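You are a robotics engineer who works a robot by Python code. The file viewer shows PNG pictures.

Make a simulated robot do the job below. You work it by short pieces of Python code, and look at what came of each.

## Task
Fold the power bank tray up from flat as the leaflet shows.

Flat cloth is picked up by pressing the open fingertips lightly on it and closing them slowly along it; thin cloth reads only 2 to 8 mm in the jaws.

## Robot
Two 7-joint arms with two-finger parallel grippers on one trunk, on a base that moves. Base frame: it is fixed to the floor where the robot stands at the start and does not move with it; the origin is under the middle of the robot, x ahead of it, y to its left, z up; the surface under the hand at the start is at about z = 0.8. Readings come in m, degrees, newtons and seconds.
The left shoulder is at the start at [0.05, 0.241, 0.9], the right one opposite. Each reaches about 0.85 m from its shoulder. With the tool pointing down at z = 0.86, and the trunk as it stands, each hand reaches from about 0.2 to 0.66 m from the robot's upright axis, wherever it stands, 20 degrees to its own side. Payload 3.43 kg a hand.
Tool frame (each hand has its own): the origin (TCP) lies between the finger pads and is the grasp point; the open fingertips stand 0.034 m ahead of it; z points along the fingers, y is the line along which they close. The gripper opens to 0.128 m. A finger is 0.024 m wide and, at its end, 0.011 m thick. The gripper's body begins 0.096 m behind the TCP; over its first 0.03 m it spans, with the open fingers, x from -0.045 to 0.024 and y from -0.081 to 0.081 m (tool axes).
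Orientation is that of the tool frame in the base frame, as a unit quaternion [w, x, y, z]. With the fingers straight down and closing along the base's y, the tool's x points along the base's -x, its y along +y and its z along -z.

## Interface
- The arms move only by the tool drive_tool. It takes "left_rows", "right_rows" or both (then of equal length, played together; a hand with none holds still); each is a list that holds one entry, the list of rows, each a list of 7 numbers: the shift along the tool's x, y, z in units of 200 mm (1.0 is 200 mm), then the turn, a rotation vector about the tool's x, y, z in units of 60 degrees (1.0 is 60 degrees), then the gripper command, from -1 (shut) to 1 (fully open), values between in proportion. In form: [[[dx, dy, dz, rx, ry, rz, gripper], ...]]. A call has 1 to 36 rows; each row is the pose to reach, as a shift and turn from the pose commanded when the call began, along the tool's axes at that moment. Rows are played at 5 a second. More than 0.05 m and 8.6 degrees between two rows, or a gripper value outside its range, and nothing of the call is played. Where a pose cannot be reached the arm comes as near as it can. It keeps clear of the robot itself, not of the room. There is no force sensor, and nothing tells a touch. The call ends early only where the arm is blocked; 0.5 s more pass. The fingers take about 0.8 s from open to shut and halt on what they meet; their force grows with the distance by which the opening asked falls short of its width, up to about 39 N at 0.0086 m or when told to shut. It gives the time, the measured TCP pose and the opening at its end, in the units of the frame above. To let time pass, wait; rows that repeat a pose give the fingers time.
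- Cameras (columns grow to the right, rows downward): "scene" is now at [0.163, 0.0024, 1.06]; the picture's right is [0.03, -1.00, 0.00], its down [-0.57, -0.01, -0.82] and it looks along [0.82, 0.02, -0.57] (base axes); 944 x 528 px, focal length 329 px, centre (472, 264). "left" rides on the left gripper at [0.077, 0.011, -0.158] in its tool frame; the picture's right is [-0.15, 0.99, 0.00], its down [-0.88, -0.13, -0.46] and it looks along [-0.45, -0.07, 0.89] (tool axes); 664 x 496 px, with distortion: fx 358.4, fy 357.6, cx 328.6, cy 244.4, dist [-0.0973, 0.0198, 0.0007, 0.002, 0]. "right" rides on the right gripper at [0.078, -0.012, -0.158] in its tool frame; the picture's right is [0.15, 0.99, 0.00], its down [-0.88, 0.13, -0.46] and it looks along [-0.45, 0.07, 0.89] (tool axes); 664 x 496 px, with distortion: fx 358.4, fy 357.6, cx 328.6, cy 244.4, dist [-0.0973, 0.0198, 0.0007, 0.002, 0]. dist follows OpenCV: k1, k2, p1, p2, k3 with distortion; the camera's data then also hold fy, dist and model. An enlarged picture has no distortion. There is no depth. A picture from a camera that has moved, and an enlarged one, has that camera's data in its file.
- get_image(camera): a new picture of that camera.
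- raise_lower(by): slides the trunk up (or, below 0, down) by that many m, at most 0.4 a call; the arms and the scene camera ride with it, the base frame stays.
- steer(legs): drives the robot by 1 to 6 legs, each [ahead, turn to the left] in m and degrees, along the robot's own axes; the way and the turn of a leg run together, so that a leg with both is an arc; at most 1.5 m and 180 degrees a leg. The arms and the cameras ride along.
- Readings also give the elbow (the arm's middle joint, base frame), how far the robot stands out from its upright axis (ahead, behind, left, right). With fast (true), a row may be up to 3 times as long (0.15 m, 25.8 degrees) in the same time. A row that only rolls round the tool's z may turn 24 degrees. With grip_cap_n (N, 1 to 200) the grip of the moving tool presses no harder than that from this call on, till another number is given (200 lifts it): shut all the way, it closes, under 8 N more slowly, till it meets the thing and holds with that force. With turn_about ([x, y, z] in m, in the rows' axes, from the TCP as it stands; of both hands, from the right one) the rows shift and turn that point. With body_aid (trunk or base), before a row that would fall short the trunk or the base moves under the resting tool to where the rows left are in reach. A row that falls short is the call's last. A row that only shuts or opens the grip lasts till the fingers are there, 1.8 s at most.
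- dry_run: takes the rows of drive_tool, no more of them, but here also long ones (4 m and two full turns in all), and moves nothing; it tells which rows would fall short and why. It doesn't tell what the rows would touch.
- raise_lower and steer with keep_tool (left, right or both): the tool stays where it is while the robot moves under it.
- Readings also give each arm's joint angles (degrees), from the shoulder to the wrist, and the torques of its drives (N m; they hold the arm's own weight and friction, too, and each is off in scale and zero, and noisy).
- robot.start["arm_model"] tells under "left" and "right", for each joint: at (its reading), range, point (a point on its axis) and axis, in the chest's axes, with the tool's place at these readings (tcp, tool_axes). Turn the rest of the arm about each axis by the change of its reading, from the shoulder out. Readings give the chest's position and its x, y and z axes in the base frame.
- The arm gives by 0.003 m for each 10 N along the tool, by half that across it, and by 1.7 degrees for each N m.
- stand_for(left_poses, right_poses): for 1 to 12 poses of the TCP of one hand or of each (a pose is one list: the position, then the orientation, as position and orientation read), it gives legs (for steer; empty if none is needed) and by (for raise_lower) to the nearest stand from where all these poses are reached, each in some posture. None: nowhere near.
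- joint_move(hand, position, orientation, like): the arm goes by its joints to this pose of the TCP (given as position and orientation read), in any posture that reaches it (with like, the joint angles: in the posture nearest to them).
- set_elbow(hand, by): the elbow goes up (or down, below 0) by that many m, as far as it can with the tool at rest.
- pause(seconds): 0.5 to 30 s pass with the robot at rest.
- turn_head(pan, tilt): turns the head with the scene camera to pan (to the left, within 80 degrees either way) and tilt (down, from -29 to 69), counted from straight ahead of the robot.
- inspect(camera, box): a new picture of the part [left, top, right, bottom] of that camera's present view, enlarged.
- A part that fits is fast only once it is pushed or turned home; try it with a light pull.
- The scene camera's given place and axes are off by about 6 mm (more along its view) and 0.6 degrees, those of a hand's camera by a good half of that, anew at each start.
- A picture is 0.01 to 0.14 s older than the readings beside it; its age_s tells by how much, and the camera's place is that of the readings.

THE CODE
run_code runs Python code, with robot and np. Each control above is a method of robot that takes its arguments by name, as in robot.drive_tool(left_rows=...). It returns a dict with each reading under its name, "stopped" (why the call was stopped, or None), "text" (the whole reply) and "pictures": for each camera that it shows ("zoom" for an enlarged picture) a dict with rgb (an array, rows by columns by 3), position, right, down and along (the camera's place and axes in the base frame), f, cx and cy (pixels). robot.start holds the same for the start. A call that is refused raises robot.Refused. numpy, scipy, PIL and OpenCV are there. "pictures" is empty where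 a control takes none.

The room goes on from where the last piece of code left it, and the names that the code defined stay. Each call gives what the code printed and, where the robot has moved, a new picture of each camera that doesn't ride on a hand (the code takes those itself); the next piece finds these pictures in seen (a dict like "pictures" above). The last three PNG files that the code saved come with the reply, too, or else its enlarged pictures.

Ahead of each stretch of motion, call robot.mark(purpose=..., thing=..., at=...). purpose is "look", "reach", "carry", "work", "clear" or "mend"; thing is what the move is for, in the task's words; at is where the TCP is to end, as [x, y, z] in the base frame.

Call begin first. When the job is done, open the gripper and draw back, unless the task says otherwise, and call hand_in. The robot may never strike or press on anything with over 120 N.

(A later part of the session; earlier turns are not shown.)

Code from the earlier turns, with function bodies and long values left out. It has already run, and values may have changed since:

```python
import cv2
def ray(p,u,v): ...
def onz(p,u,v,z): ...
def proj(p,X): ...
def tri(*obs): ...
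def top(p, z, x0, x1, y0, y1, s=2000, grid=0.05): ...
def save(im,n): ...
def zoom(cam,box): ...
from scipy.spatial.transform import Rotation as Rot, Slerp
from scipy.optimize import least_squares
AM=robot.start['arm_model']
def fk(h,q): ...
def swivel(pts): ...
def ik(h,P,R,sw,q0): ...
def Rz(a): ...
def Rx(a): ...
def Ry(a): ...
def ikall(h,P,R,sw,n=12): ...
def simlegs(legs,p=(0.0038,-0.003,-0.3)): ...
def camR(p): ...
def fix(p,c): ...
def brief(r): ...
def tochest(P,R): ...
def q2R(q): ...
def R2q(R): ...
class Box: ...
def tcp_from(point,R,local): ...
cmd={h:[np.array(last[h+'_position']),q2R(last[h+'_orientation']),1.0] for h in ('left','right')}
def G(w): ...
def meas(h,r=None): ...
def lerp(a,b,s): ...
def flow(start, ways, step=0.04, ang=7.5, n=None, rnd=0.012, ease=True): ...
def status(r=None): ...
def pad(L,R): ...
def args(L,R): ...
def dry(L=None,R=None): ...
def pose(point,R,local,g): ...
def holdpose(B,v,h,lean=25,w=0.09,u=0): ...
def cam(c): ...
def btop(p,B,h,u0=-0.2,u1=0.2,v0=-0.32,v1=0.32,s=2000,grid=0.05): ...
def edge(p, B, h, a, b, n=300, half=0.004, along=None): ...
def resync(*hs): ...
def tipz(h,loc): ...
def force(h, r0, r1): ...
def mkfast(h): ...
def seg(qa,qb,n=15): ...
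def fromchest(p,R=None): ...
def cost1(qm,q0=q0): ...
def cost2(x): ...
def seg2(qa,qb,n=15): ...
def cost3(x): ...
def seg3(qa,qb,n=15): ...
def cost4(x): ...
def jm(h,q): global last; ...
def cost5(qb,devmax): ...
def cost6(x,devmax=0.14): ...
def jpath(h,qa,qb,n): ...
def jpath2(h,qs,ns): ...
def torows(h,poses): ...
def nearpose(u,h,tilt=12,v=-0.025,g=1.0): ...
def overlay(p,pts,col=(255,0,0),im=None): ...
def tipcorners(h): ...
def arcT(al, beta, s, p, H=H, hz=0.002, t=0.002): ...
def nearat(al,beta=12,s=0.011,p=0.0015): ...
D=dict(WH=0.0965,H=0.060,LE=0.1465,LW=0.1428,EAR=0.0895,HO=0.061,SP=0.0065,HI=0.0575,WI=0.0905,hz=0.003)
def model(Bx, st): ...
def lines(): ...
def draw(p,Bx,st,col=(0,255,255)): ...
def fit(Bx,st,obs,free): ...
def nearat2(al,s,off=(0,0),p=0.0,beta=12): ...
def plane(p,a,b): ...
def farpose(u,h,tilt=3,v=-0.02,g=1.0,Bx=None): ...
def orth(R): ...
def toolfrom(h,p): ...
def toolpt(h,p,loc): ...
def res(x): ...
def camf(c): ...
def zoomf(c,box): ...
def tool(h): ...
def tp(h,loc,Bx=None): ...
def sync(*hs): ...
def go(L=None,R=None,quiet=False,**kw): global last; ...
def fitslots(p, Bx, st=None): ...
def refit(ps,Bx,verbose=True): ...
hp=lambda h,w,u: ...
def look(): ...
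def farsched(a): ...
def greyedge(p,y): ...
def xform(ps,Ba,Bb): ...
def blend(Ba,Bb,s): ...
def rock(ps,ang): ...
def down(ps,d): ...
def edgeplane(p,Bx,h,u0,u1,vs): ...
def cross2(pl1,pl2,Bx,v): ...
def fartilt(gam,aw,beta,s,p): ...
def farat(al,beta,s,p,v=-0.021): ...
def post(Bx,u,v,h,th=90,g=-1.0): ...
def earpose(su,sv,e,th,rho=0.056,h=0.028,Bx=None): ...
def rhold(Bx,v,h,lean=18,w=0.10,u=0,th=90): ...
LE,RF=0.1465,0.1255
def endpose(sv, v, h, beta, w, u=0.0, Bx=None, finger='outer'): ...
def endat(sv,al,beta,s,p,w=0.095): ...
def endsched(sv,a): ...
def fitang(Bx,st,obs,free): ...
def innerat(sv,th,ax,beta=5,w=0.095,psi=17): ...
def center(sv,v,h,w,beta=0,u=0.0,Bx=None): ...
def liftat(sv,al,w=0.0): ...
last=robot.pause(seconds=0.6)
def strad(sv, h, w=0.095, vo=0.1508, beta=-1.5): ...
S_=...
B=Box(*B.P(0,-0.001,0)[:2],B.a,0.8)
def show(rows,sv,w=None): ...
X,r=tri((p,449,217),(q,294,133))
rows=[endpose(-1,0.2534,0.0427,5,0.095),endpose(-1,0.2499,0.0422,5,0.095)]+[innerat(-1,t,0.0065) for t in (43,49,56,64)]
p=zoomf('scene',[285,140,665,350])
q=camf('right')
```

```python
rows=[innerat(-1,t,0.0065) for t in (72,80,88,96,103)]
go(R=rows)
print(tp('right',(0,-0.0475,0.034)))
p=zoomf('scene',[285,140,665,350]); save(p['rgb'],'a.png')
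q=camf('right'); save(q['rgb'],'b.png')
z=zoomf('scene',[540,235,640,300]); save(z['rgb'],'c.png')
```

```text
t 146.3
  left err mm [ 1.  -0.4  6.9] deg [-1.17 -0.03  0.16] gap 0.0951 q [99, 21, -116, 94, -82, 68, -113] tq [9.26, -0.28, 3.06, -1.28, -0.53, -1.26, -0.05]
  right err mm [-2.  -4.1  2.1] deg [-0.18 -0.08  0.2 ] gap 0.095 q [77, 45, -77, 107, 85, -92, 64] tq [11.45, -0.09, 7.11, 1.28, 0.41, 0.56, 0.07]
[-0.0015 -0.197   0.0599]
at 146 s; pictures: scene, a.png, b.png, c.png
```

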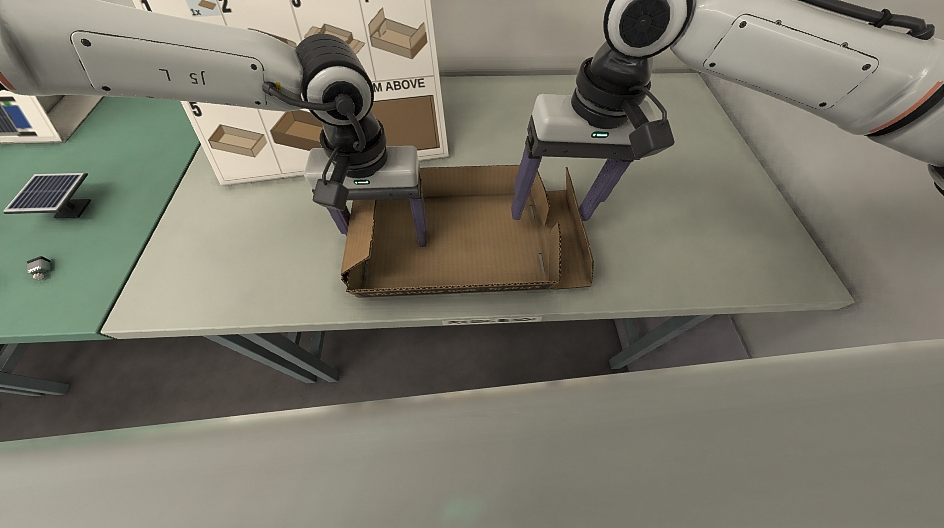

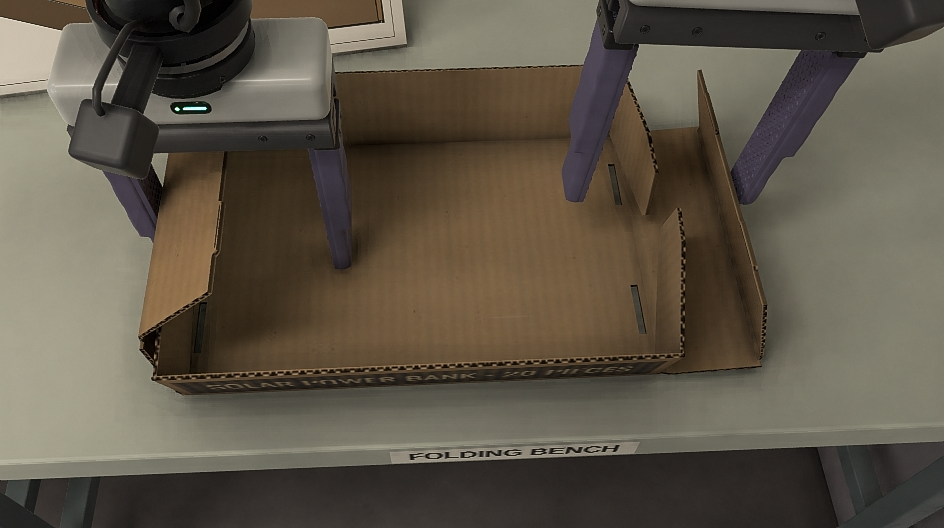

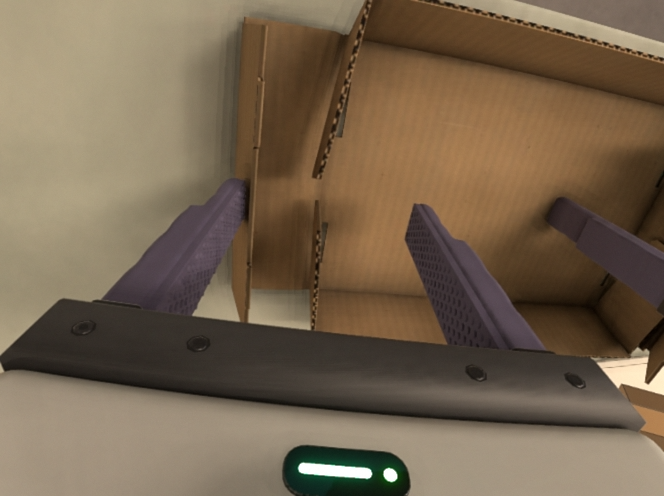

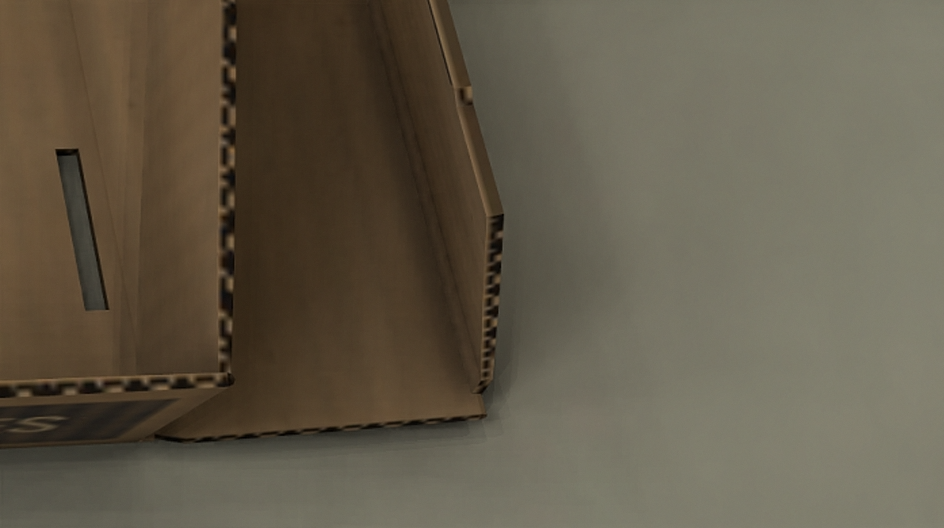

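```python
def onu(p,x,y,u,Bx=None):
    Bx=Bx or B; o,d=ray(p,x,y); ob=Bx.inv(o); db=Bx.R.T@d; t=(u-ob[0])/db[0]; return ob+t*db
z=zoomf('scene',[575,265,605,295]); save(z['rgb'],'c.png')
p=zoomf('scene',[285,140,665,350])
B2=refit([p,camf('right')],B); print(B.P(0,0,0),np.degrees(B.a) if abs(B.a)<1 else B.a,B2)
print(S_)
```

```text
box [0.6365 0.1454] -4.4 from 3 slots, res mm [[-0.7, -0.3], [-0.0, 0.4], [0.7, -0.0]]
[0.6363 0.1444 0.8   ] -4.427176868813784 <Box object at 0x7fbe1e740bf0>
{'wN': 78, 'wF': 80, 'eNR': 84, 'eFR': 84, 'eNL': 84, 'eFL': 84, 'h1L': 85, 'h2L': 5, 'h3L': 55}
at 146 s; pictures: c.png
```

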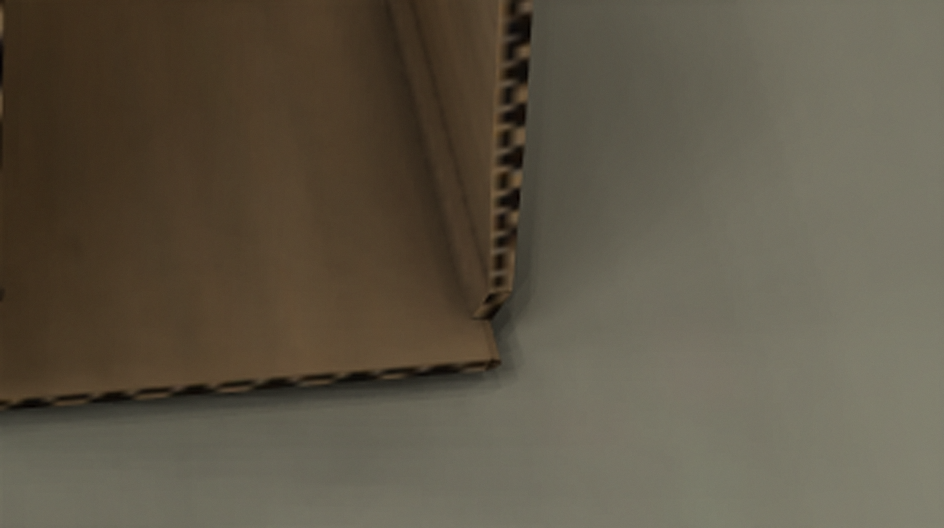

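```python
B=B2
for nm,(x,y),u in (('outer end',(497,364),-0.096),('h2',(485,316),-0.0915),('h3',(501,293),-0.0915),('wall',(518,2),-0.0905)):
    print(nm,np.round(onu(z,x,y,u),4))
print(D)
print(last['right_elbow'] if 'right_elbow' in last else [k for k in last.keys()])
```

```text
outer end [-0.096  -0.2104  0.003 ]
h2 [-0.0915 -0.2098  0.0044]
h3 [-0.0915 -0.2097  0.0093]
wall [-0.0905 -0.193   0.0648]
{'WH': 0.0965, 'H': 0.06, 'LE': 0.1465, 'LW': 0.1428, 'EAR': 0.0895, 'HO': 0.061, 'SP': 0.0065, 'HI': 0.0575, 'WI': 0.0905, 'hz': 0.003, 'SV': 0.1395}
[0.4558, -0.2739, 1.0987]
at 146 s; pictures: none, as the robot has not moved
```

```python
def liftat2(sv,al,w=0.0,off=0.015,k=0.6):
    a=np.radians(al); b=np.radians(al+k*(90-al))
    return center(sv,LE+0.061*np.cos(a)+0.0065*np.cos(b),0.0018+0.061*np.sin(a)+0.0065*np.sin(b)+off,w)
rows=[innerat(-1,98,0.0055),innerat(-1,90,0.005),endpose(-1,0.222,0.0605,5,0.095,u=-0.002),endpose(-1,0.242,0.0595,4,0.095,u=-0.003),endpose(-1,0.260,0.058,3,0.09,u=-0.003),
      center(-1,0.224,0.054,0.085,1,u=-0.002),center(-1,0.224,0.046,0.082,0,u=-0.001)]
show(rows,-1)
robot.mark(purpose='reach',thing='right inner wall of the tray',at=[float(x) for x in liftat2(-1,0)[0]])
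go(R=rows)
p=zoomf('scene',[285,140,665,350]); save(p['rgb'],'a.png')
q=camf('right'); save(q['rgb'],'b.png')
z=zoomf('scene',[560,240,650,305]); save(z['rgb'],'c.png')
```

```text
outer [ 0.     -0.1977  0.0597] inner [ 0.     -0.1031  0.068 ] beta 5.0 w 0.095
outer [-0.    -0.206  0.061] inner [-0.     -0.1114  0.0693] beta 5.0 w 0.095
outer [-0.002  -0.222   0.0605] inner [-0.002  -0.1274  0.0688] beta 5.0 w 0.095
outer [-0.003  -0.242   0.0595] inner [-0.003  -0.1472  0.0661] beta 4.0 w 0.095
outer [-0.003 -0.26   0.058] inner [-0.003  -0.1701  0.0627] beta 3.0 w 0.09
outer [-0.002  -0.2665  0.0533] inner [-0.002  -0.1815  0.0547] beta 1.0 w 0.085
outer [-0.001 -0.265  0.046] inner [-0.001 -0.183  0.046] beta 0.0 w 0.082
t 148.3
  left err mm [ 1.2 -1.2  7.4] deg [-1.2   0.03  0.06] gap 0.0951 q [99, 21, -116, 94, -82, 68, -113] tq [9.33, -0.38, 2.98, -1.07, -0.59, -1.14, -0.01]
  right err mm [ 1.3 -2.3  1. ] deg [ 0.47 -0.36  0.2 ] gap 0.0819 q [75, 54, -77, 108, 82, -93, 56] tq [11.86, 1.22, 7.5, 0.93, -0.04, 0.01, 0.11]
at 148 s; pictures: scene, a.png, b.png, c.png
```

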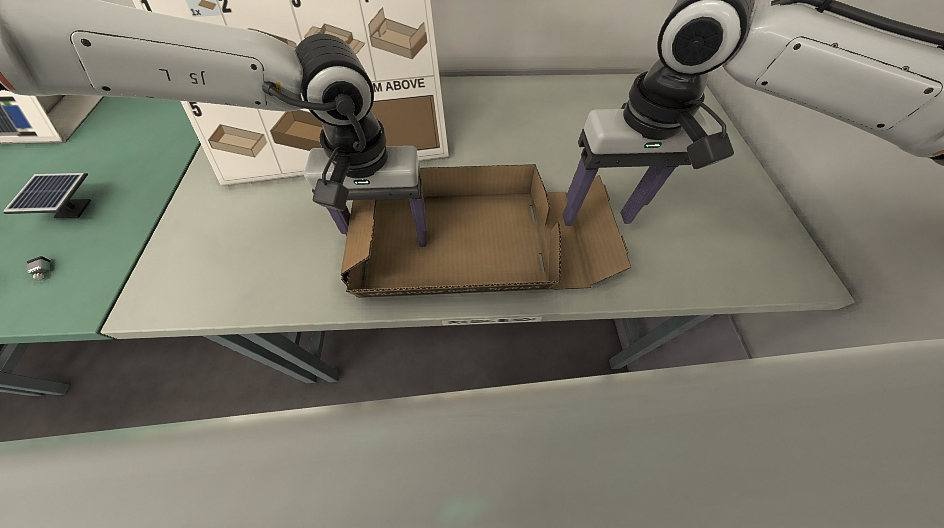

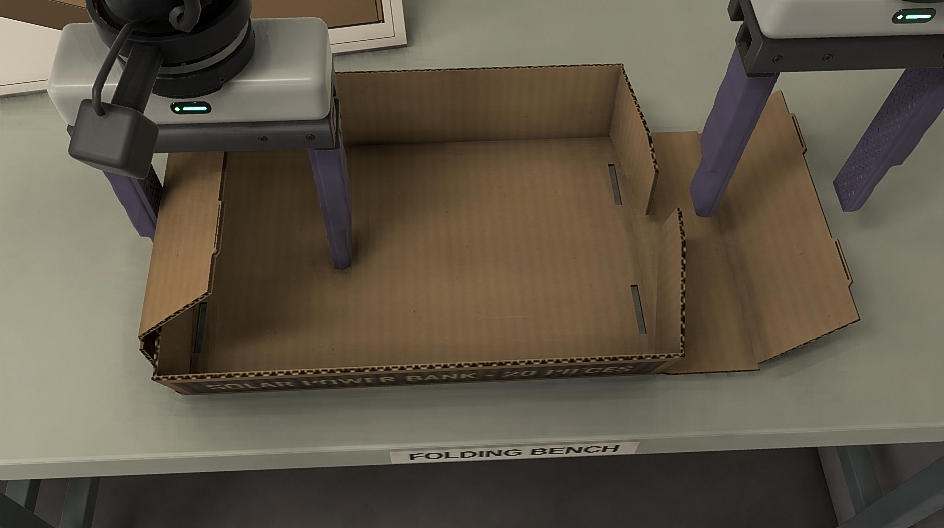

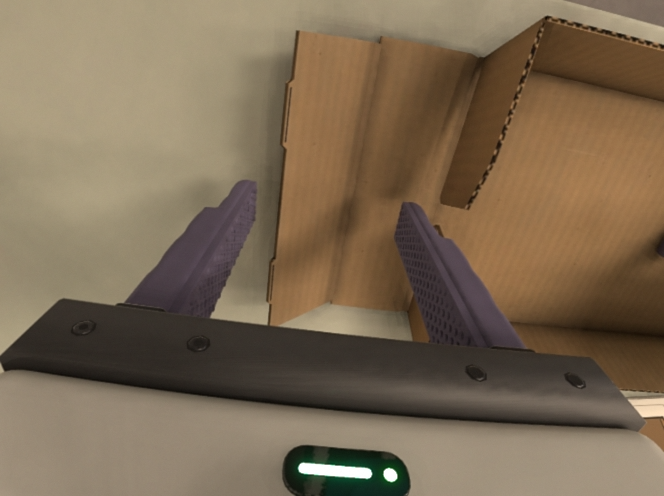

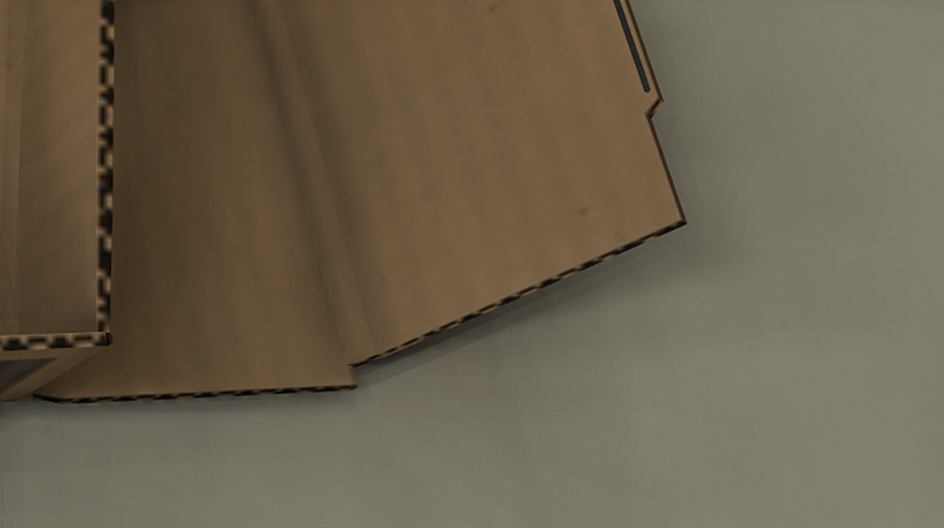

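```python
print('tip',np.round(onu(z,684,222,-0.0905),4),'h2',np.round(onu(z,352,367,-0.0915),4),'h3',np.round(onu(z,377,356,-0.0915),4))
X,r=tri((p,859,319),(q,297,31)); print(np.round(B.inv(X),4),r)
print(tp('right',(0,-0.041,0.034)),tp('right',(0,0.041,0.034)))
```

```text
tip [-0.0905 -0.2539  0.0492] h2 [-0.0915 -0.2111 -0.0025] h3 [-0.0915 -0.2145  0.002 ]
[-0.0886 -0.2546  0.0468] [0.0005, 0.0005]
[ 0.0009 -0.2669  0.0466] [ 0.0006 -0.1849  0.0473]
at 148 s; pictures: none, as the robot has not moved
```

```python
rows=[center(-1,0.2225,0.037,0.08),center(-1,0.219,0.027,0.058),center(-1,0.2145,0.0235,0.03),liftat2(-1,0),liftat2(-1,0),liftat2(-1,0)]
show(rows[-1:],-1)
ok=go(R=rows)
print(tp('right',(0,0,0.034)))
q=camf('right'); save(q['rgb'],'b.png')
if ok and 0.0005<last['right_finger_gap']<0.006:
    rows=[liftat2(-1,a) for a in (4,12,22,33,44,55,66)]
    robot.mark(purpose='work',thing='right end wall of the tray',at=[float(x) for x in liftat2(-1,88)[0]])
    go(R=rows)
    print(tp('right',(0,0,0.034)))
p=zoomf('scene',[285,140,665,350]); save(p['rgb'],'a.png')
q=camf('right'); save(q['rgb'],'c.png')
```

```text
outer [-0.     -0.2113  0.0221] inner [-0.     -0.2113  0.0221] beta 0.0 w 0.0
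t 150.3
  left err mm [ 1.3 -1.8  7.4] deg [-1.28 -0.01  0.02] gap 0.0955 q [99, 21, -116, 94, -82, 68, -113] tq [9.45, -0.02, 2.53, -0.95, -0.51, -0.64, 0.03]
  right err mm [ 0.7 -2.9  4.6] deg [ 0.68 -0.24 -0.03] gap 0.0021 q [74, 52, -79, 107, 80, -90, 58] tq [10.16, 1.37, 5.82, 0.92, 0.19, -0.02, 0.05]
[ 0.001  -0.2138  0.0266]
t 152.1
  left err mm [ 2.1 -3.8  7.4] deg [-1.35 -0.09  0.05] gap 0.0951 q [99, 21, -116, 94, -82, 68, -113] tq [9.15, 0.37, 2.54, -0.98, -0.56, -0.68, -0.05]
  right err mm [ 0.4 -5.7  2.5] deg [-0.09 -0.25 -0.01] gap 0.0021 q [80, 45, -76, 107, 85, -98, 63] tq [13.29, -0.01, 9.25, 0.92, 0.36, 0.63, -0.16]
[ 0.001  -0.1781  0.0814]
at 152 s; pictures: scene, b.png, a.png, c.png
```

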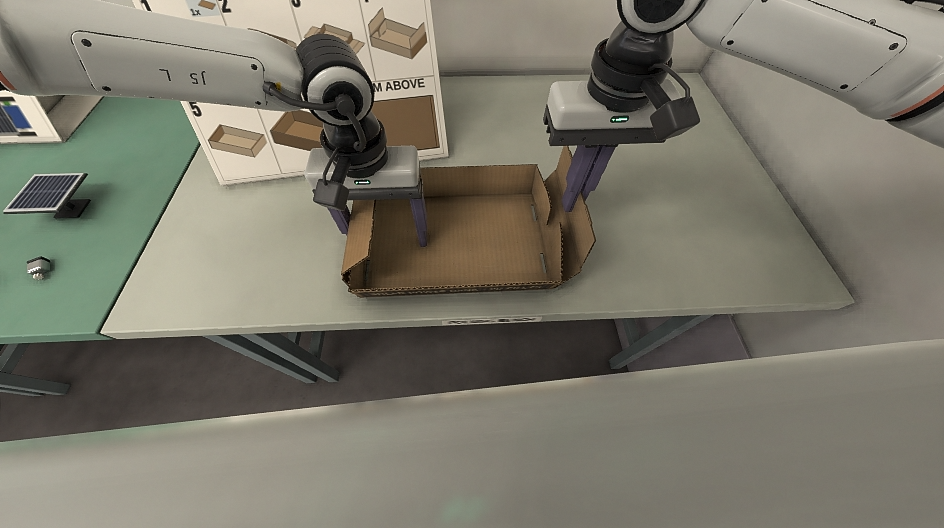

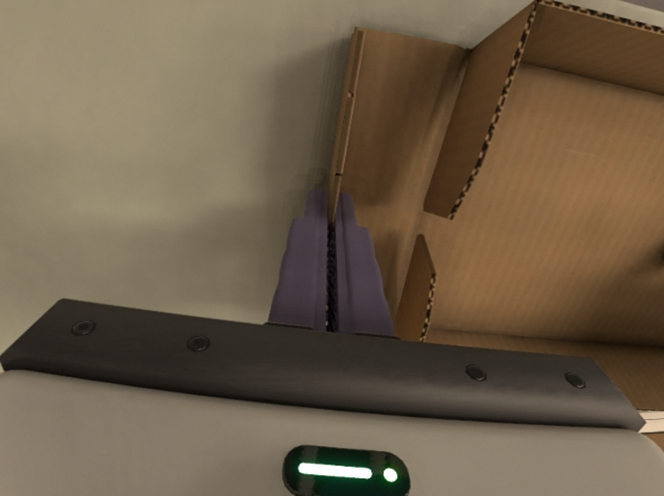

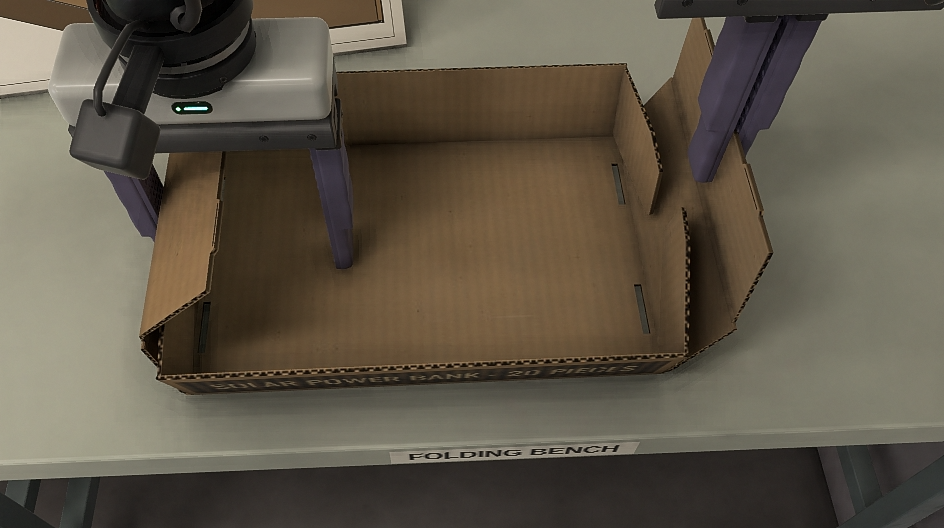

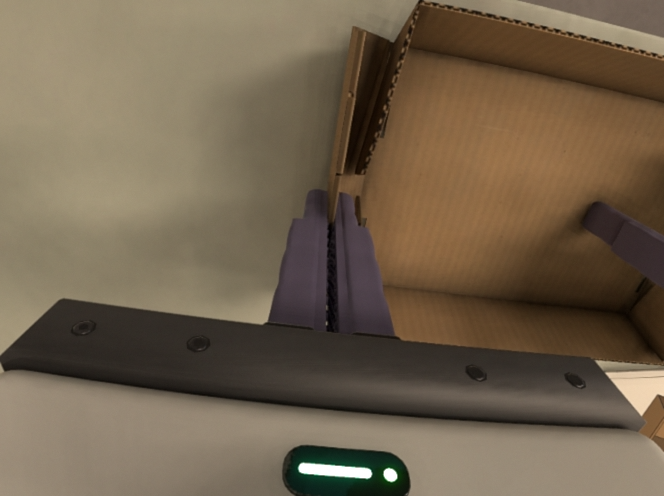

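```python
print(last['text'][:2500])
print(p['raw']['position'],z['raw']['position'],p['raw']['along'],z['raw']['along'])
B2=refit([p,camf('right')],B)
B3=refit([p],B)
for h in ('left','right'): print(h,tool(h)[0],cmd[h][0],last[h+'_position'] if h+'_position' in last else None)
```

```text
t: 152.1
left_position: [0.645, 0.2458, 0.8367]
left_orientation: [0.0, 0.038, 0.999, 0.001]
left_finger_gap: 0.0951
left_joint angles: [99.1, 20.8, -115.5, 94.2, -82.5, 67.5, -113.0]
left_joint torques: [9.15, 0.37, 2.54, -0.98, -0.56, -0.68, -0.05]
left_elbow: [0.5392, 0.5021, 1.1854]
right_position: [0.6215, -0.0322, 0.9141]
right_orientation: [0.002, 0.038, 0.999, -0.001]
right_finger_gap: 0.0021
right_joint angles: [79.6, 45.3, -76.4, 107.1, 84.7, -98.1, 63.4]
right_joint torques: [13.29, -0.01, 9.25, 0.92, 0.36, 0.63, -0.16]
right_elbow: [0.4514, -0.2778, 1.11]
right joints allow a turn about the tool's z of: [110.0, -230.0]
trunk travel left (down, up): [-0.321, 0.08]
robot x, y, heading: [0.1843, 0.1812, -1.4]
stands out: [0.503, 0.28, 0.402, 0.514]
chest position: [0.1852, 0.1781, 1.1465]
chest axes: [[0.9997, -0.0258, 0.0011], [0.0258, 0.9997, 0.0], [-0.0011, 0.0001, 1.0]]
head pan, tilt: [-6.0, 60.0]
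[0.3233 0.1673 1.2699] [0.3231 0.1677 1.2699] [ 0.4962 -0.0652 -0.8658] [ 0.4964 -0.0654 -0.8656]
box [0.6364 0.1428] -4.43 from 3 slots, res mm [[-0.0, -0.4], [0.0, 0.4], [-0.0, 0.0]]
box [0.6364 0.1428] -4.43 from 3 slots, res mm [[-0.0, -0.4], [0.0, 0.4], [-0.0, 0.0]]
left [0.646  0.2458 0.8376] [0.6439 0.2496 0.8302] [0.645, 0.2458, 0.8367]
right [ 0.6237 -0.0322  0.9154] [ 0.6233 -0.0264  0.9129] [0.6215, -0.0322, 0.9141]
at 152 s; pictures: none, as the robot has not moved
```

```python
B=B2
def fingers(im,p,h,col=(0,255,0),w=None):
    P,Rr=tool(h); w=last[h+'_finger_gap'] if w is None else w
    for s in (1,-1):
        pts=np.array([[x,s*(w/2+y),zz] for x,y,zz in ((-0.012,0,0.0),(-0.012,0,0.034),(0.012,0,0.034),(0.012,0,0.0),(0.012,0,0.034),(0.012,0.011,0.034),(-0.012,0.011,0.034),(-0.012,0,0.034))])
        X=P+pts@Rr.T
        cv2.polylines(im,[np.round(proj(p,X)*16).astype(np.int32)],False,col,1,cv2.LINE_AA,4)
    return im
z1=zoomf('scene',[320,190,450,260]); im=fingers(z1['rgb'].copy(),z1,'left'); save(im,'a.png')
z2=zoomf('scene',[520,170,630,232]); im=fingers(z2['rgb'].copy(),z2,'right'); save(im,'b.png')
```

```text
at 152 s; pictures: a.png, b.png
```

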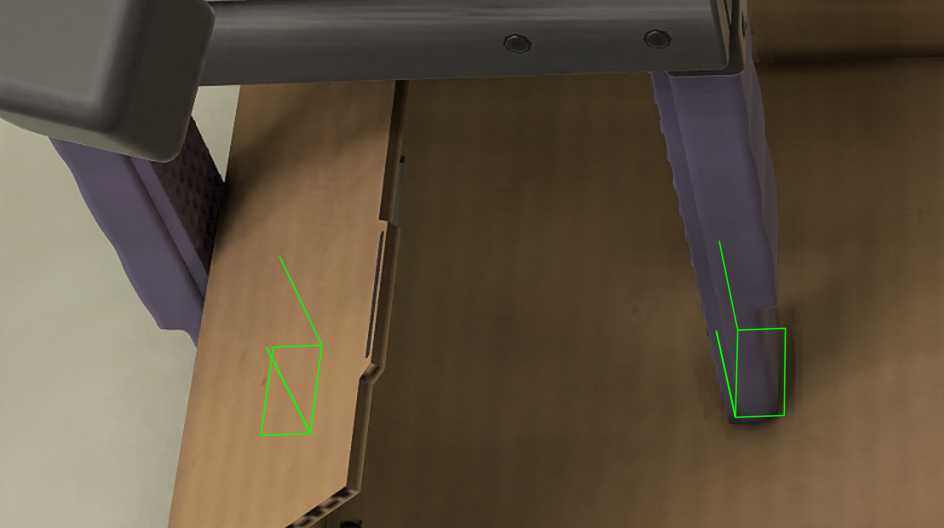

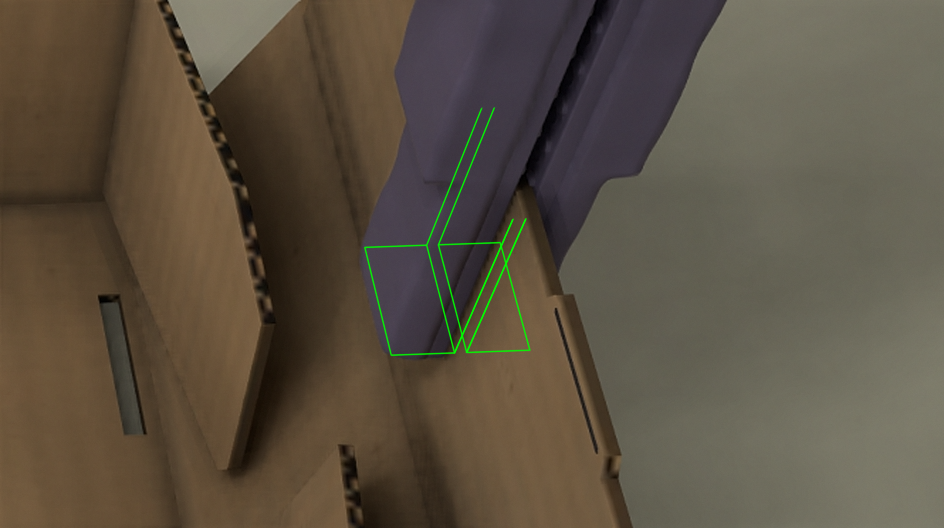

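```python
rows=[liftat2(-1,a,off=0.018) for a in (75,83,88,90.5)]
show([cmd['right']]+rows,-1)
go(R=rows)
print(tp('right',(0,0,0.034)))
p=zoomf('scene',[285,140,665,350]); save(p['rgb'],'a.png')
q=camf('right'); save(q['rgb'],'b.png')
z=zoomf('scene',[510,215,620,300]); save(z['rgb'],'c.png')
B2=refit([p,q],B)
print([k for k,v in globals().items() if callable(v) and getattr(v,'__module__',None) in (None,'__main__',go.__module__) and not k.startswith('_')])
```

```text
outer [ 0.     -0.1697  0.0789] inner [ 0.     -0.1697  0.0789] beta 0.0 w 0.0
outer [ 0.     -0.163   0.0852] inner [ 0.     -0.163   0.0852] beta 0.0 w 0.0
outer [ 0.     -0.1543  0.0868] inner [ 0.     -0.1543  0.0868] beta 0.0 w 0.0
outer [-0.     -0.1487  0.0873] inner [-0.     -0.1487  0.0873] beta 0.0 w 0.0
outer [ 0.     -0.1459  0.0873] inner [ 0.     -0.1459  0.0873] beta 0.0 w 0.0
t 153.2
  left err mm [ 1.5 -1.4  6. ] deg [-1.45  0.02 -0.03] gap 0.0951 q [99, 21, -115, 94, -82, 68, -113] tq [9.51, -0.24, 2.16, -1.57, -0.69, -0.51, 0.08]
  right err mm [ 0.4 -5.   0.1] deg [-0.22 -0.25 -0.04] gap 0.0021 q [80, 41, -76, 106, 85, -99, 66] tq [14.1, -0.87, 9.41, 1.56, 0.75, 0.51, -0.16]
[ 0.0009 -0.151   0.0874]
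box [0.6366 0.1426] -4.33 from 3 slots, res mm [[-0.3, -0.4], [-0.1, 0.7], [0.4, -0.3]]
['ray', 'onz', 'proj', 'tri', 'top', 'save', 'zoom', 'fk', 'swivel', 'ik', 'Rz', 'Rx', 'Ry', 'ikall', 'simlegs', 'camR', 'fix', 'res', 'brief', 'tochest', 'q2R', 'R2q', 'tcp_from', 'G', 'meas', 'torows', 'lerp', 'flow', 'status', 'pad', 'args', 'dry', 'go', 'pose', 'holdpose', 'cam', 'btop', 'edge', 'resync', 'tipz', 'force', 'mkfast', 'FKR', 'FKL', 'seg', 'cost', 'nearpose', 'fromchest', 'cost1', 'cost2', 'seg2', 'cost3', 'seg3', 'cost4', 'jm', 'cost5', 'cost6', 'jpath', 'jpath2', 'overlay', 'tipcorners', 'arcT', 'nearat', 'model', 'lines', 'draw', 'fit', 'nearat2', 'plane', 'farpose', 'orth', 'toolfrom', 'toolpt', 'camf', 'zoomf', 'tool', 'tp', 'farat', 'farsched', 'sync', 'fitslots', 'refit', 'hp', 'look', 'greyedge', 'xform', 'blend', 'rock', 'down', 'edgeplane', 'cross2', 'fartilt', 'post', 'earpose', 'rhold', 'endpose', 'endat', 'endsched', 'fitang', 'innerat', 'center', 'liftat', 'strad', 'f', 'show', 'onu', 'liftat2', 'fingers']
at 153 s; pictures: scene, a.png, b.png, c.png
```

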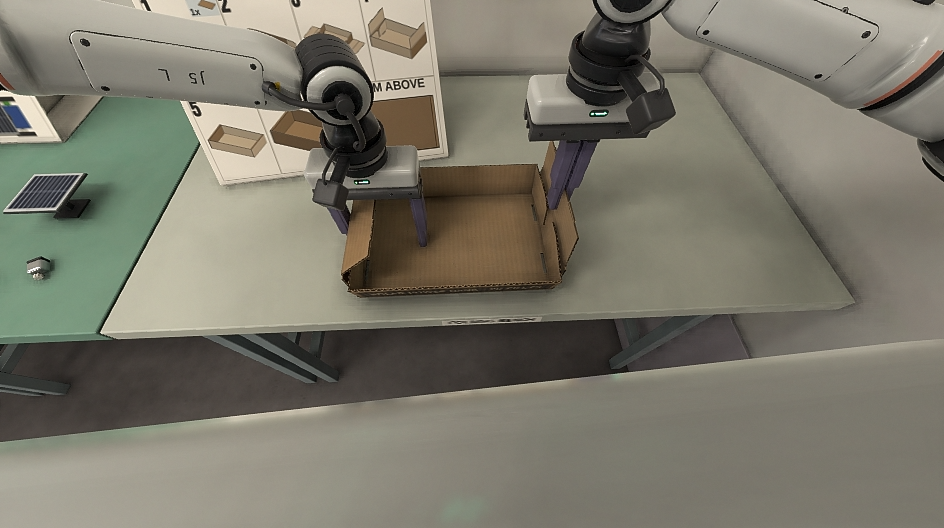

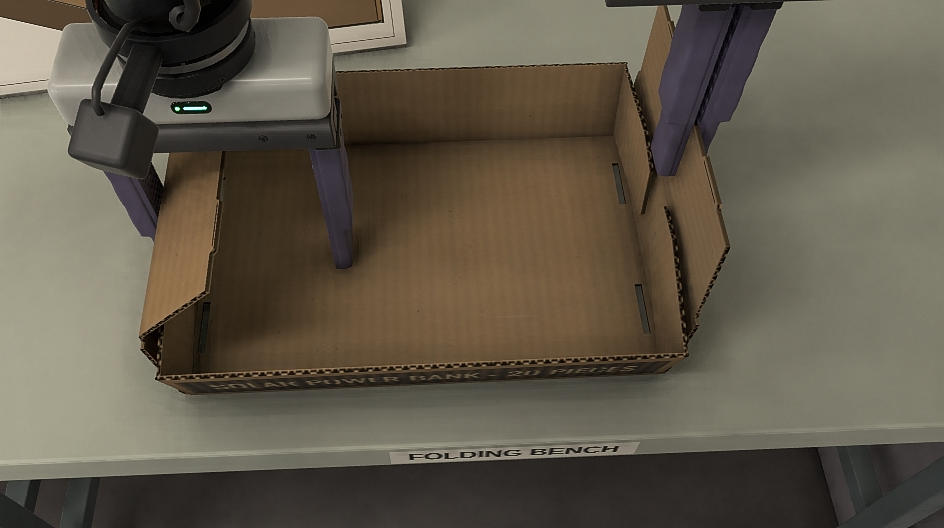

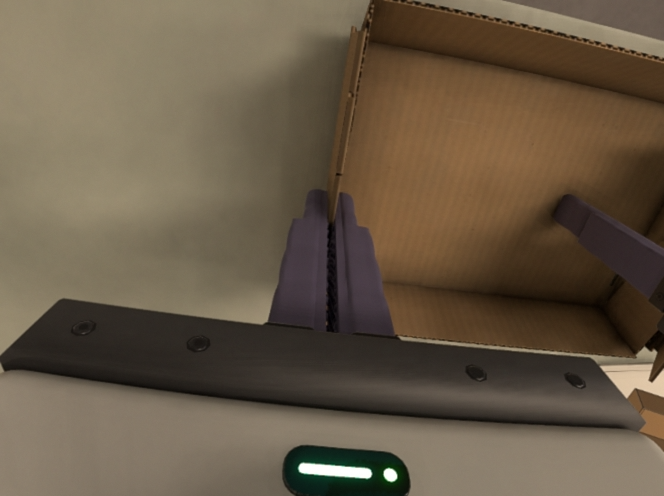

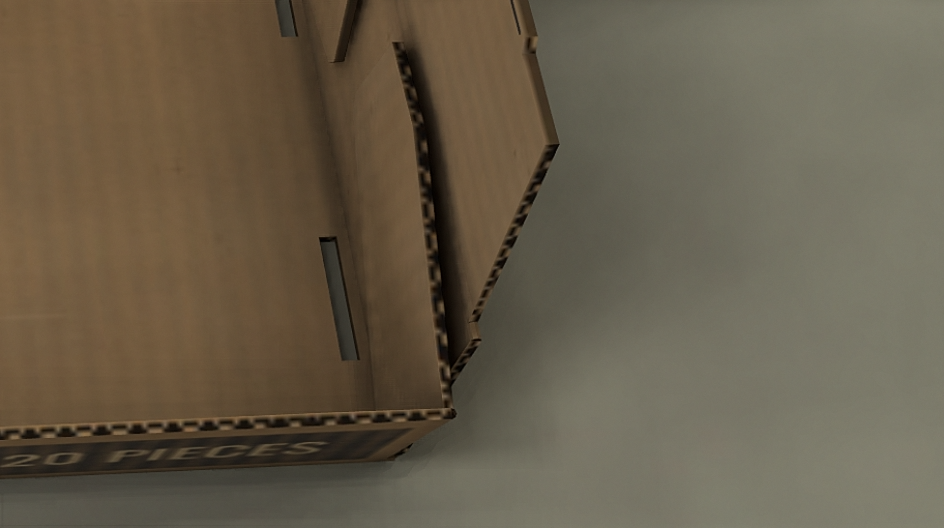

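```python
B=B2
for be in (20,32,45,55,62):
    rows=flow(cmd['right'],[endpose(-1,0.149,0.053,0,0.01),endpose(-1,0.149,0.053,be,0.08)])
    print(be,len(rows)); 
    r=robot.dry_run(**args(None,rows)); print(r['text'][:600])
```

```text
20 6
every row is in reach
32 7
every row is in reach
45 9
every row is in reach
55 10
every row is in reach
62 11
every row is in reach
at 153 s; pictures: scene
```

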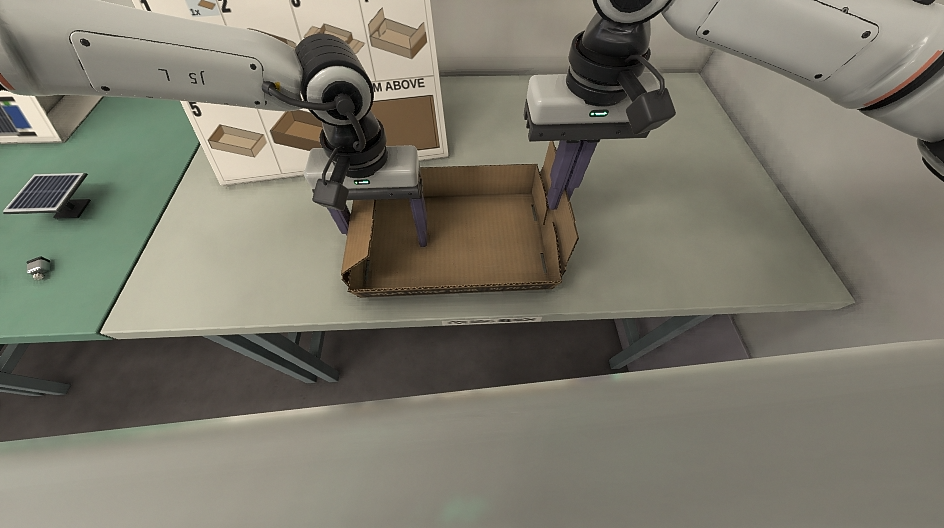

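```python
CH=np.array(last['chest position']); CA=np.array(last['chest axes']).T
def track(h,q0,poses,wn=None):
    # minimum-joint-motion tracking
    q=np.array(q0,float); lo,hi=np.array(AM[h]['range']).T; out=[]
    for P,Rr,g in poses:
        Pc,Rc=tochest(P,Rr); qa=q.copy()
        def f(x):
            p_,r_,_=fk(h,x); return np.r_[(p_-Pc)*100,Rot.from_matrix(r_@Rc.T).as_rotvec()*20,np.radians(x-qa)*0.3]
        q=least_squares(f,np.clip(q,lo+.1,hi-.1),bounds=(lo,hi)).x; pts=fk(h,q)[2]
        out.append((q.copy(),fromchest(pts[3]),fromchest(pts[5]),swivel(pts)))
    return out
ps=[endpose(-1,0.149,0.053,be,0.08) for be in range(0,66,5)]
for be,(q_,e,w_,s) in zip(range(0,66,5),track('right',last['right_joint angles'],ps)): print(be,np.round(q_).astype(int),np.round(e,3),np.round(w_,3),round(s))
print(AM['right']['range'])
for be in (32,60):
  for sw in (50,70,90,110,130):
    P,Rr,_=endpose(-1,0.149,0.053,be,0.08); q_,e=ik('right',*tochest(P,Rr),sw,np.array(last['right_joint angles'])); print(be,sw,np.round(q_).astype(int),round(e,3),np.round(fromchest(fk('right',q_)[2][3]),3))
ps=[endpose(1,0.149,0.053,be,0.08) for be in range(0,66,10)]
for be,(q_,e,w_,s) in zip(range(0,66,10),track('left',last['left_joint angles'],ps)): print('L',be,np.round(q_).astype(int),np.round(e,3),np.round(w_,3),round(s))
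```

```text
0 [ 78  34 -79 103  81 -96  70] [ 0.487 -0.23   1.094] [0.628 0.034 1.123] 100
5 [ 76  38 -77 105  83 -93  68] [ 0.474 -0.247  1.09 ] [0.627 0.01  1.125] 101
10 [ 75  42 -74 106  85 -89  65] [ 0.461 -0.263  1.087] [ 0.625 -0.013  1.126] 102
15 [ 73  45 -72 107  87 -85  62] [ 0.447 -0.277  1.083] [ 0.623 -0.037  1.124] 103
20 [ 70  49 -70 108  90 -81  59] [ 0.432 -0.29   1.08 ] [ 0.621 -0.061  1.12 ] 103
25 [ 68  52 -68 108  93 -78  55] [ 0.417 -0.302  1.076] [ 0.62  -0.084  1.115] 103
30 [ 65  55 -66 108  96 -74  50] [ 0.402 -0.312  1.073] [ 0.618 -0.106  1.107] 103
35 [ 62  58 -64 107 101 -70  45] [ 0.387 -0.321  1.07 ] [ 0.616 -0.128  1.097] 103
40 [ 59  60 -62 106 106 -67  40] [ 0.374 -0.328  1.067] [ 0.615 -0.148  1.086] 102
45 [ 56  62 -60 105 111 -64  34] [ 0.362 -0.333  1.063] [ 0.613 -0.168  1.072] 101
50 [ 52  63 -58 103 117 -62  27] [ 0.351 -0.337  1.059] [ 0.612 -0.187  1.057] 101
55 [ 48  64 -56 101 123 -61  20] [ 0.342 -0.339  1.054] [ 0.61  -0.204  1.041] 100
60 [ 44  64 -54  99 129 -61  14] [ 0.335 -0.34   1.048] [ 0.609 -0.219  1.023] 99
65 [ 41  64 -52  96 134 -62   7] [ 0.329 -0.339  1.041] [ 0.608 -0.233  1.003] 99
[[-66.0, 170.0], [-23.0, 147.0], [-147.0, 147.0], [2.0, 144.0], [-164.0, 164.0], [-115.0, 115.0], [-172.0, 172.0]]
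32 50 [ 126   43 -147  107  146  -36   22] 0.008 [ 0.423 -0.274  1.269]
32 70 [ 110   54 -124  107  123  -47   37] 0.0 [ 0.411 -0.31   1.203]
32 90 [ 83  58 -89 107 107 -62  46] 0.0 [ 0.401 -0.322  1.124]
32 110 [ 56  53 -54 107  94 -78  49] 0.0 [ 0.394 -0.307  1.044]
32 130 [ 40  41 -30 107  82 -94  48] 0.0 [ 0.391 -0.266  0.975]
60 50 [ 103   63 -129   99  164  -47  -11] 0.09 [ 0.374 -0.338  1.169]
60 70 [  97   65 -122   98  161  -48   -9] 0.0 [ 0.368 -0.342  1.154]
60 90 [ 60  67 -75  98 138 -56   8] 0.0 [ 0.343 -0.346  1.082]
60 110 [ 33  59 -37  99 120 -68  19] 0.0 [ 0.328 -0.326  1.011]
60 130 [ 22  45 -15  99 105 -82  25] 0.0 [ 0.325 -0.284  0.948]
L 0 [ 104   23 -113   96  -78   72 -114] [0.53  0.515 1.211] [0.645 0.251 1.123] 69
L 10 [ 102   32 -110  100  -76   67 -120] [0.514 0.558 1.199] [0.648 0.299 1.126] 73
L 20 [  99   40 -107  101  -73   61 -127] [0.495 0.595 1.181] [0.652 0.346 1.12 ] 77
L 30 [  95   47 -103  102  -67   57 -137] [0.473 0.624 1.161] [0.655 0.391 1.107] 81
L 40 [  89   52  -99  100  -59   54 -148] [0.452 0.646 1.138] [0.659 0.434 1.086] 84
L 50 [  81   56  -94   97  -49   53 -162] [0.434 0.66  1.116] [0.662 0.472 1.057] 86
L 60 [  67   58  -81   93  -42   57 -172] [0.416 0.665 1.079] [0.664 0.504 1.023] 91
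at 153 s; pictures: none, as the robot has not moved
```

```python
def ipose(sv,v,h,beta,w,u=0.0): return endpose(sv,v,h,beta,w,u=u,finger='inner')
rows=[center(-1,0.1475,0.0872,0.03),center(-1,0.154,0.0868,0.055,1),ipose(-1,0.140,0.097,7,0.055),ipose(-1,0.152,0.113,14,0.055),ipose(-1,0.174,0.124,21,0.055),
      ipose(-1,0.200,0.124,28,0.055),ipose(-1,0.218,0.112,33,0.055),ipose(-1,0.221,0.099,35,0.055),ipose(-1,0.219,0.093,35,0.055)]
show(rows,-1); print(dry(R=rows))
robot.mark(purpose='reach',thing='right inner wall of the tray',at=[float(x) for x in rows[-1][0]])
go(R=rows)
print(last['right_elbow'],last['stands out'])
p=zoomf('scene',[285,140,665,350]); save(p['rgb'],'a.png')
q=camf('right'); save(q['rgb'],'b.png')
z=zoomf('scene',[510,170,700,305]); save(fingers(z['rgb'].copy(),z,'right'),'c.png')
B2=refit([p,q],B)
```

```text
outer [-0.     -0.1625  0.0872] inner [ 0.     -0.1325  0.0872] beta 0.0 w 0.03
outer [ 0.     -0.1815  0.0863] inner [ 0.     -0.1265  0.0873] beta 1.0 w 0.055
outer [ 0.     -0.1946  0.0903] inner [-0.    -0.14   0.097] beta 7.0 w 0.055
outer [-0.     -0.2054  0.0997] inner [ 0.    -0.152  0.113] beta 14.0 w 0.055
outer [-0.     -0.2253  0.1043] inner [-0.    -0.174  0.124] beta 21.0 w 0.055
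outer [ 0.     -0.2486  0.0982] inner [ 0.    -0.2    0.124] beta 28.0 w 0.055
outer [ 0.     -0.2641  0.082 ] inner [ 0.    -0.218  0.112] beta 33.0 w 0.055
outer [ 0.     -0.2661  0.0675] inner [ 0.    -0.221  0.099] beta 35.0 w 0.055
outer [ 0.     -0.2641  0.0615] inner [-0.    -0.219  0.093] beta 35.0 w 0.055
every row is in reach
t 155.5
  left err mm [ 1.4 -1.4  5.7] deg [-1.44  0.02 -0.09] gap 0.0954 q [99, 21, -116, 94, -83, 67, -113] tq [9.3, 0.25, 2.03, -1.01, -0.61, -0.39, 0.08]
  right err mm [ 1.2 -3.1  0.9] deg [ 0.16 -0.3   0.26] gap 0.0547 q [61, 72, -64, 99, 114, -74, 22] tq [9.49, 2.89, 7.63, 1.21, 0.35, 0.28, 0.11]
[0.3224, -0.3574, 1.1035] [0.503, 0.28, 0.402, 0.595]
box [0.6359 0.1426] -4.59 from 3 slots, res mm [[-0.4, -0.4], [-0.0, 0.4], [0.4, -0.0]]
at 155 s; pictures: scene, a.png, b.png, c.png
```

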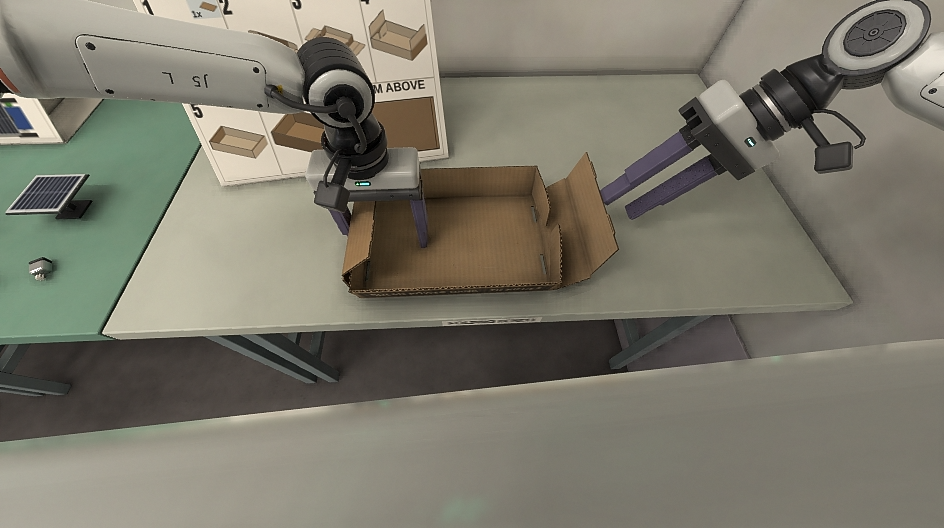

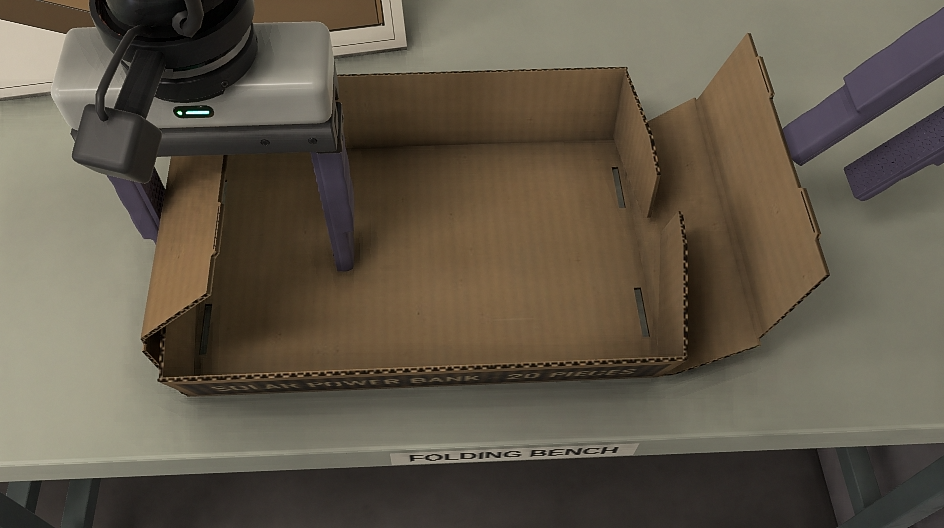

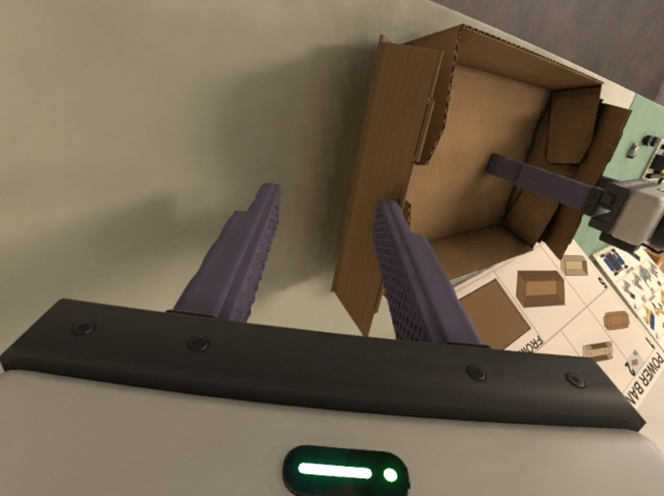

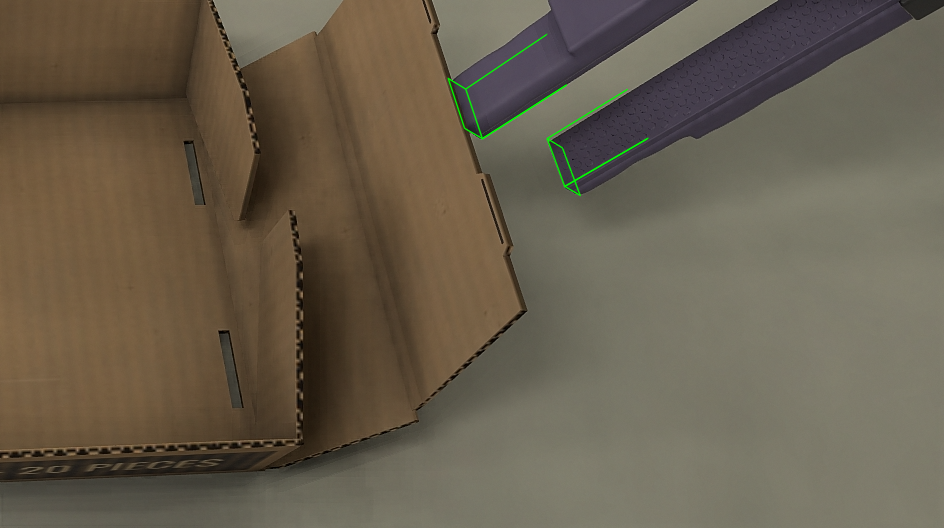

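```python
B=Box(0.6362,0.1426,-4.46,0.8)
z=zoomf('scene',[510,170,700,305])
print('tip',np.round(onu(z,525,311,-0.0905),4),'h2',np.round(onu(z,416,421,-0.096),4),'h3',np.round(onu(z,424,402,-0.0915),4),'h1',np.round(onu(z,280,467,-0.096),4))
X,r=tri((p,828,275),(q,441,51)); print('tri tip',np.round(B.inv(X),4),r)
X,r=tri((p,759,345),(q,382,35)); print('tri h2',np.round(B.inv(X),4),r)
w=last['right_finger_gap']
print('inner pad',tp('right',(0,w/2,0.034)),'inner back',tp('right',(0,w/2+0.011,0.034)),'outer',tp('right',(0,-w/2,0.034)))
zz=zoomf('right',[340,150,470,260]); save(zz['rgb'],'a.png')
zs=zoomf('scene',[585,175,640,215]); save(zs['rgb'],'b.png')
```

```text
tip [-0.0905 -0.2122  0.1028] h2 [-0.096  -0.1962  0.0359] h3 [-0.0915 -0.1982  0.0424] h1 [-0.096  -0.1532  0.0003]
tri tip [-0.0894 -0.2121  0.1024] [0.0006, 0.0006]
tri h2 [-0.0968 -0.1944  0.0391] [0.0007, 0.0007]
inner pad [ 0.0023 -0.2221  0.0939] inner back [ 0.0022 -0.2131  0.1003] outer [ 0.0027 -0.2668  0.0624]
at 155 s; pictures: a.png, b.png
```

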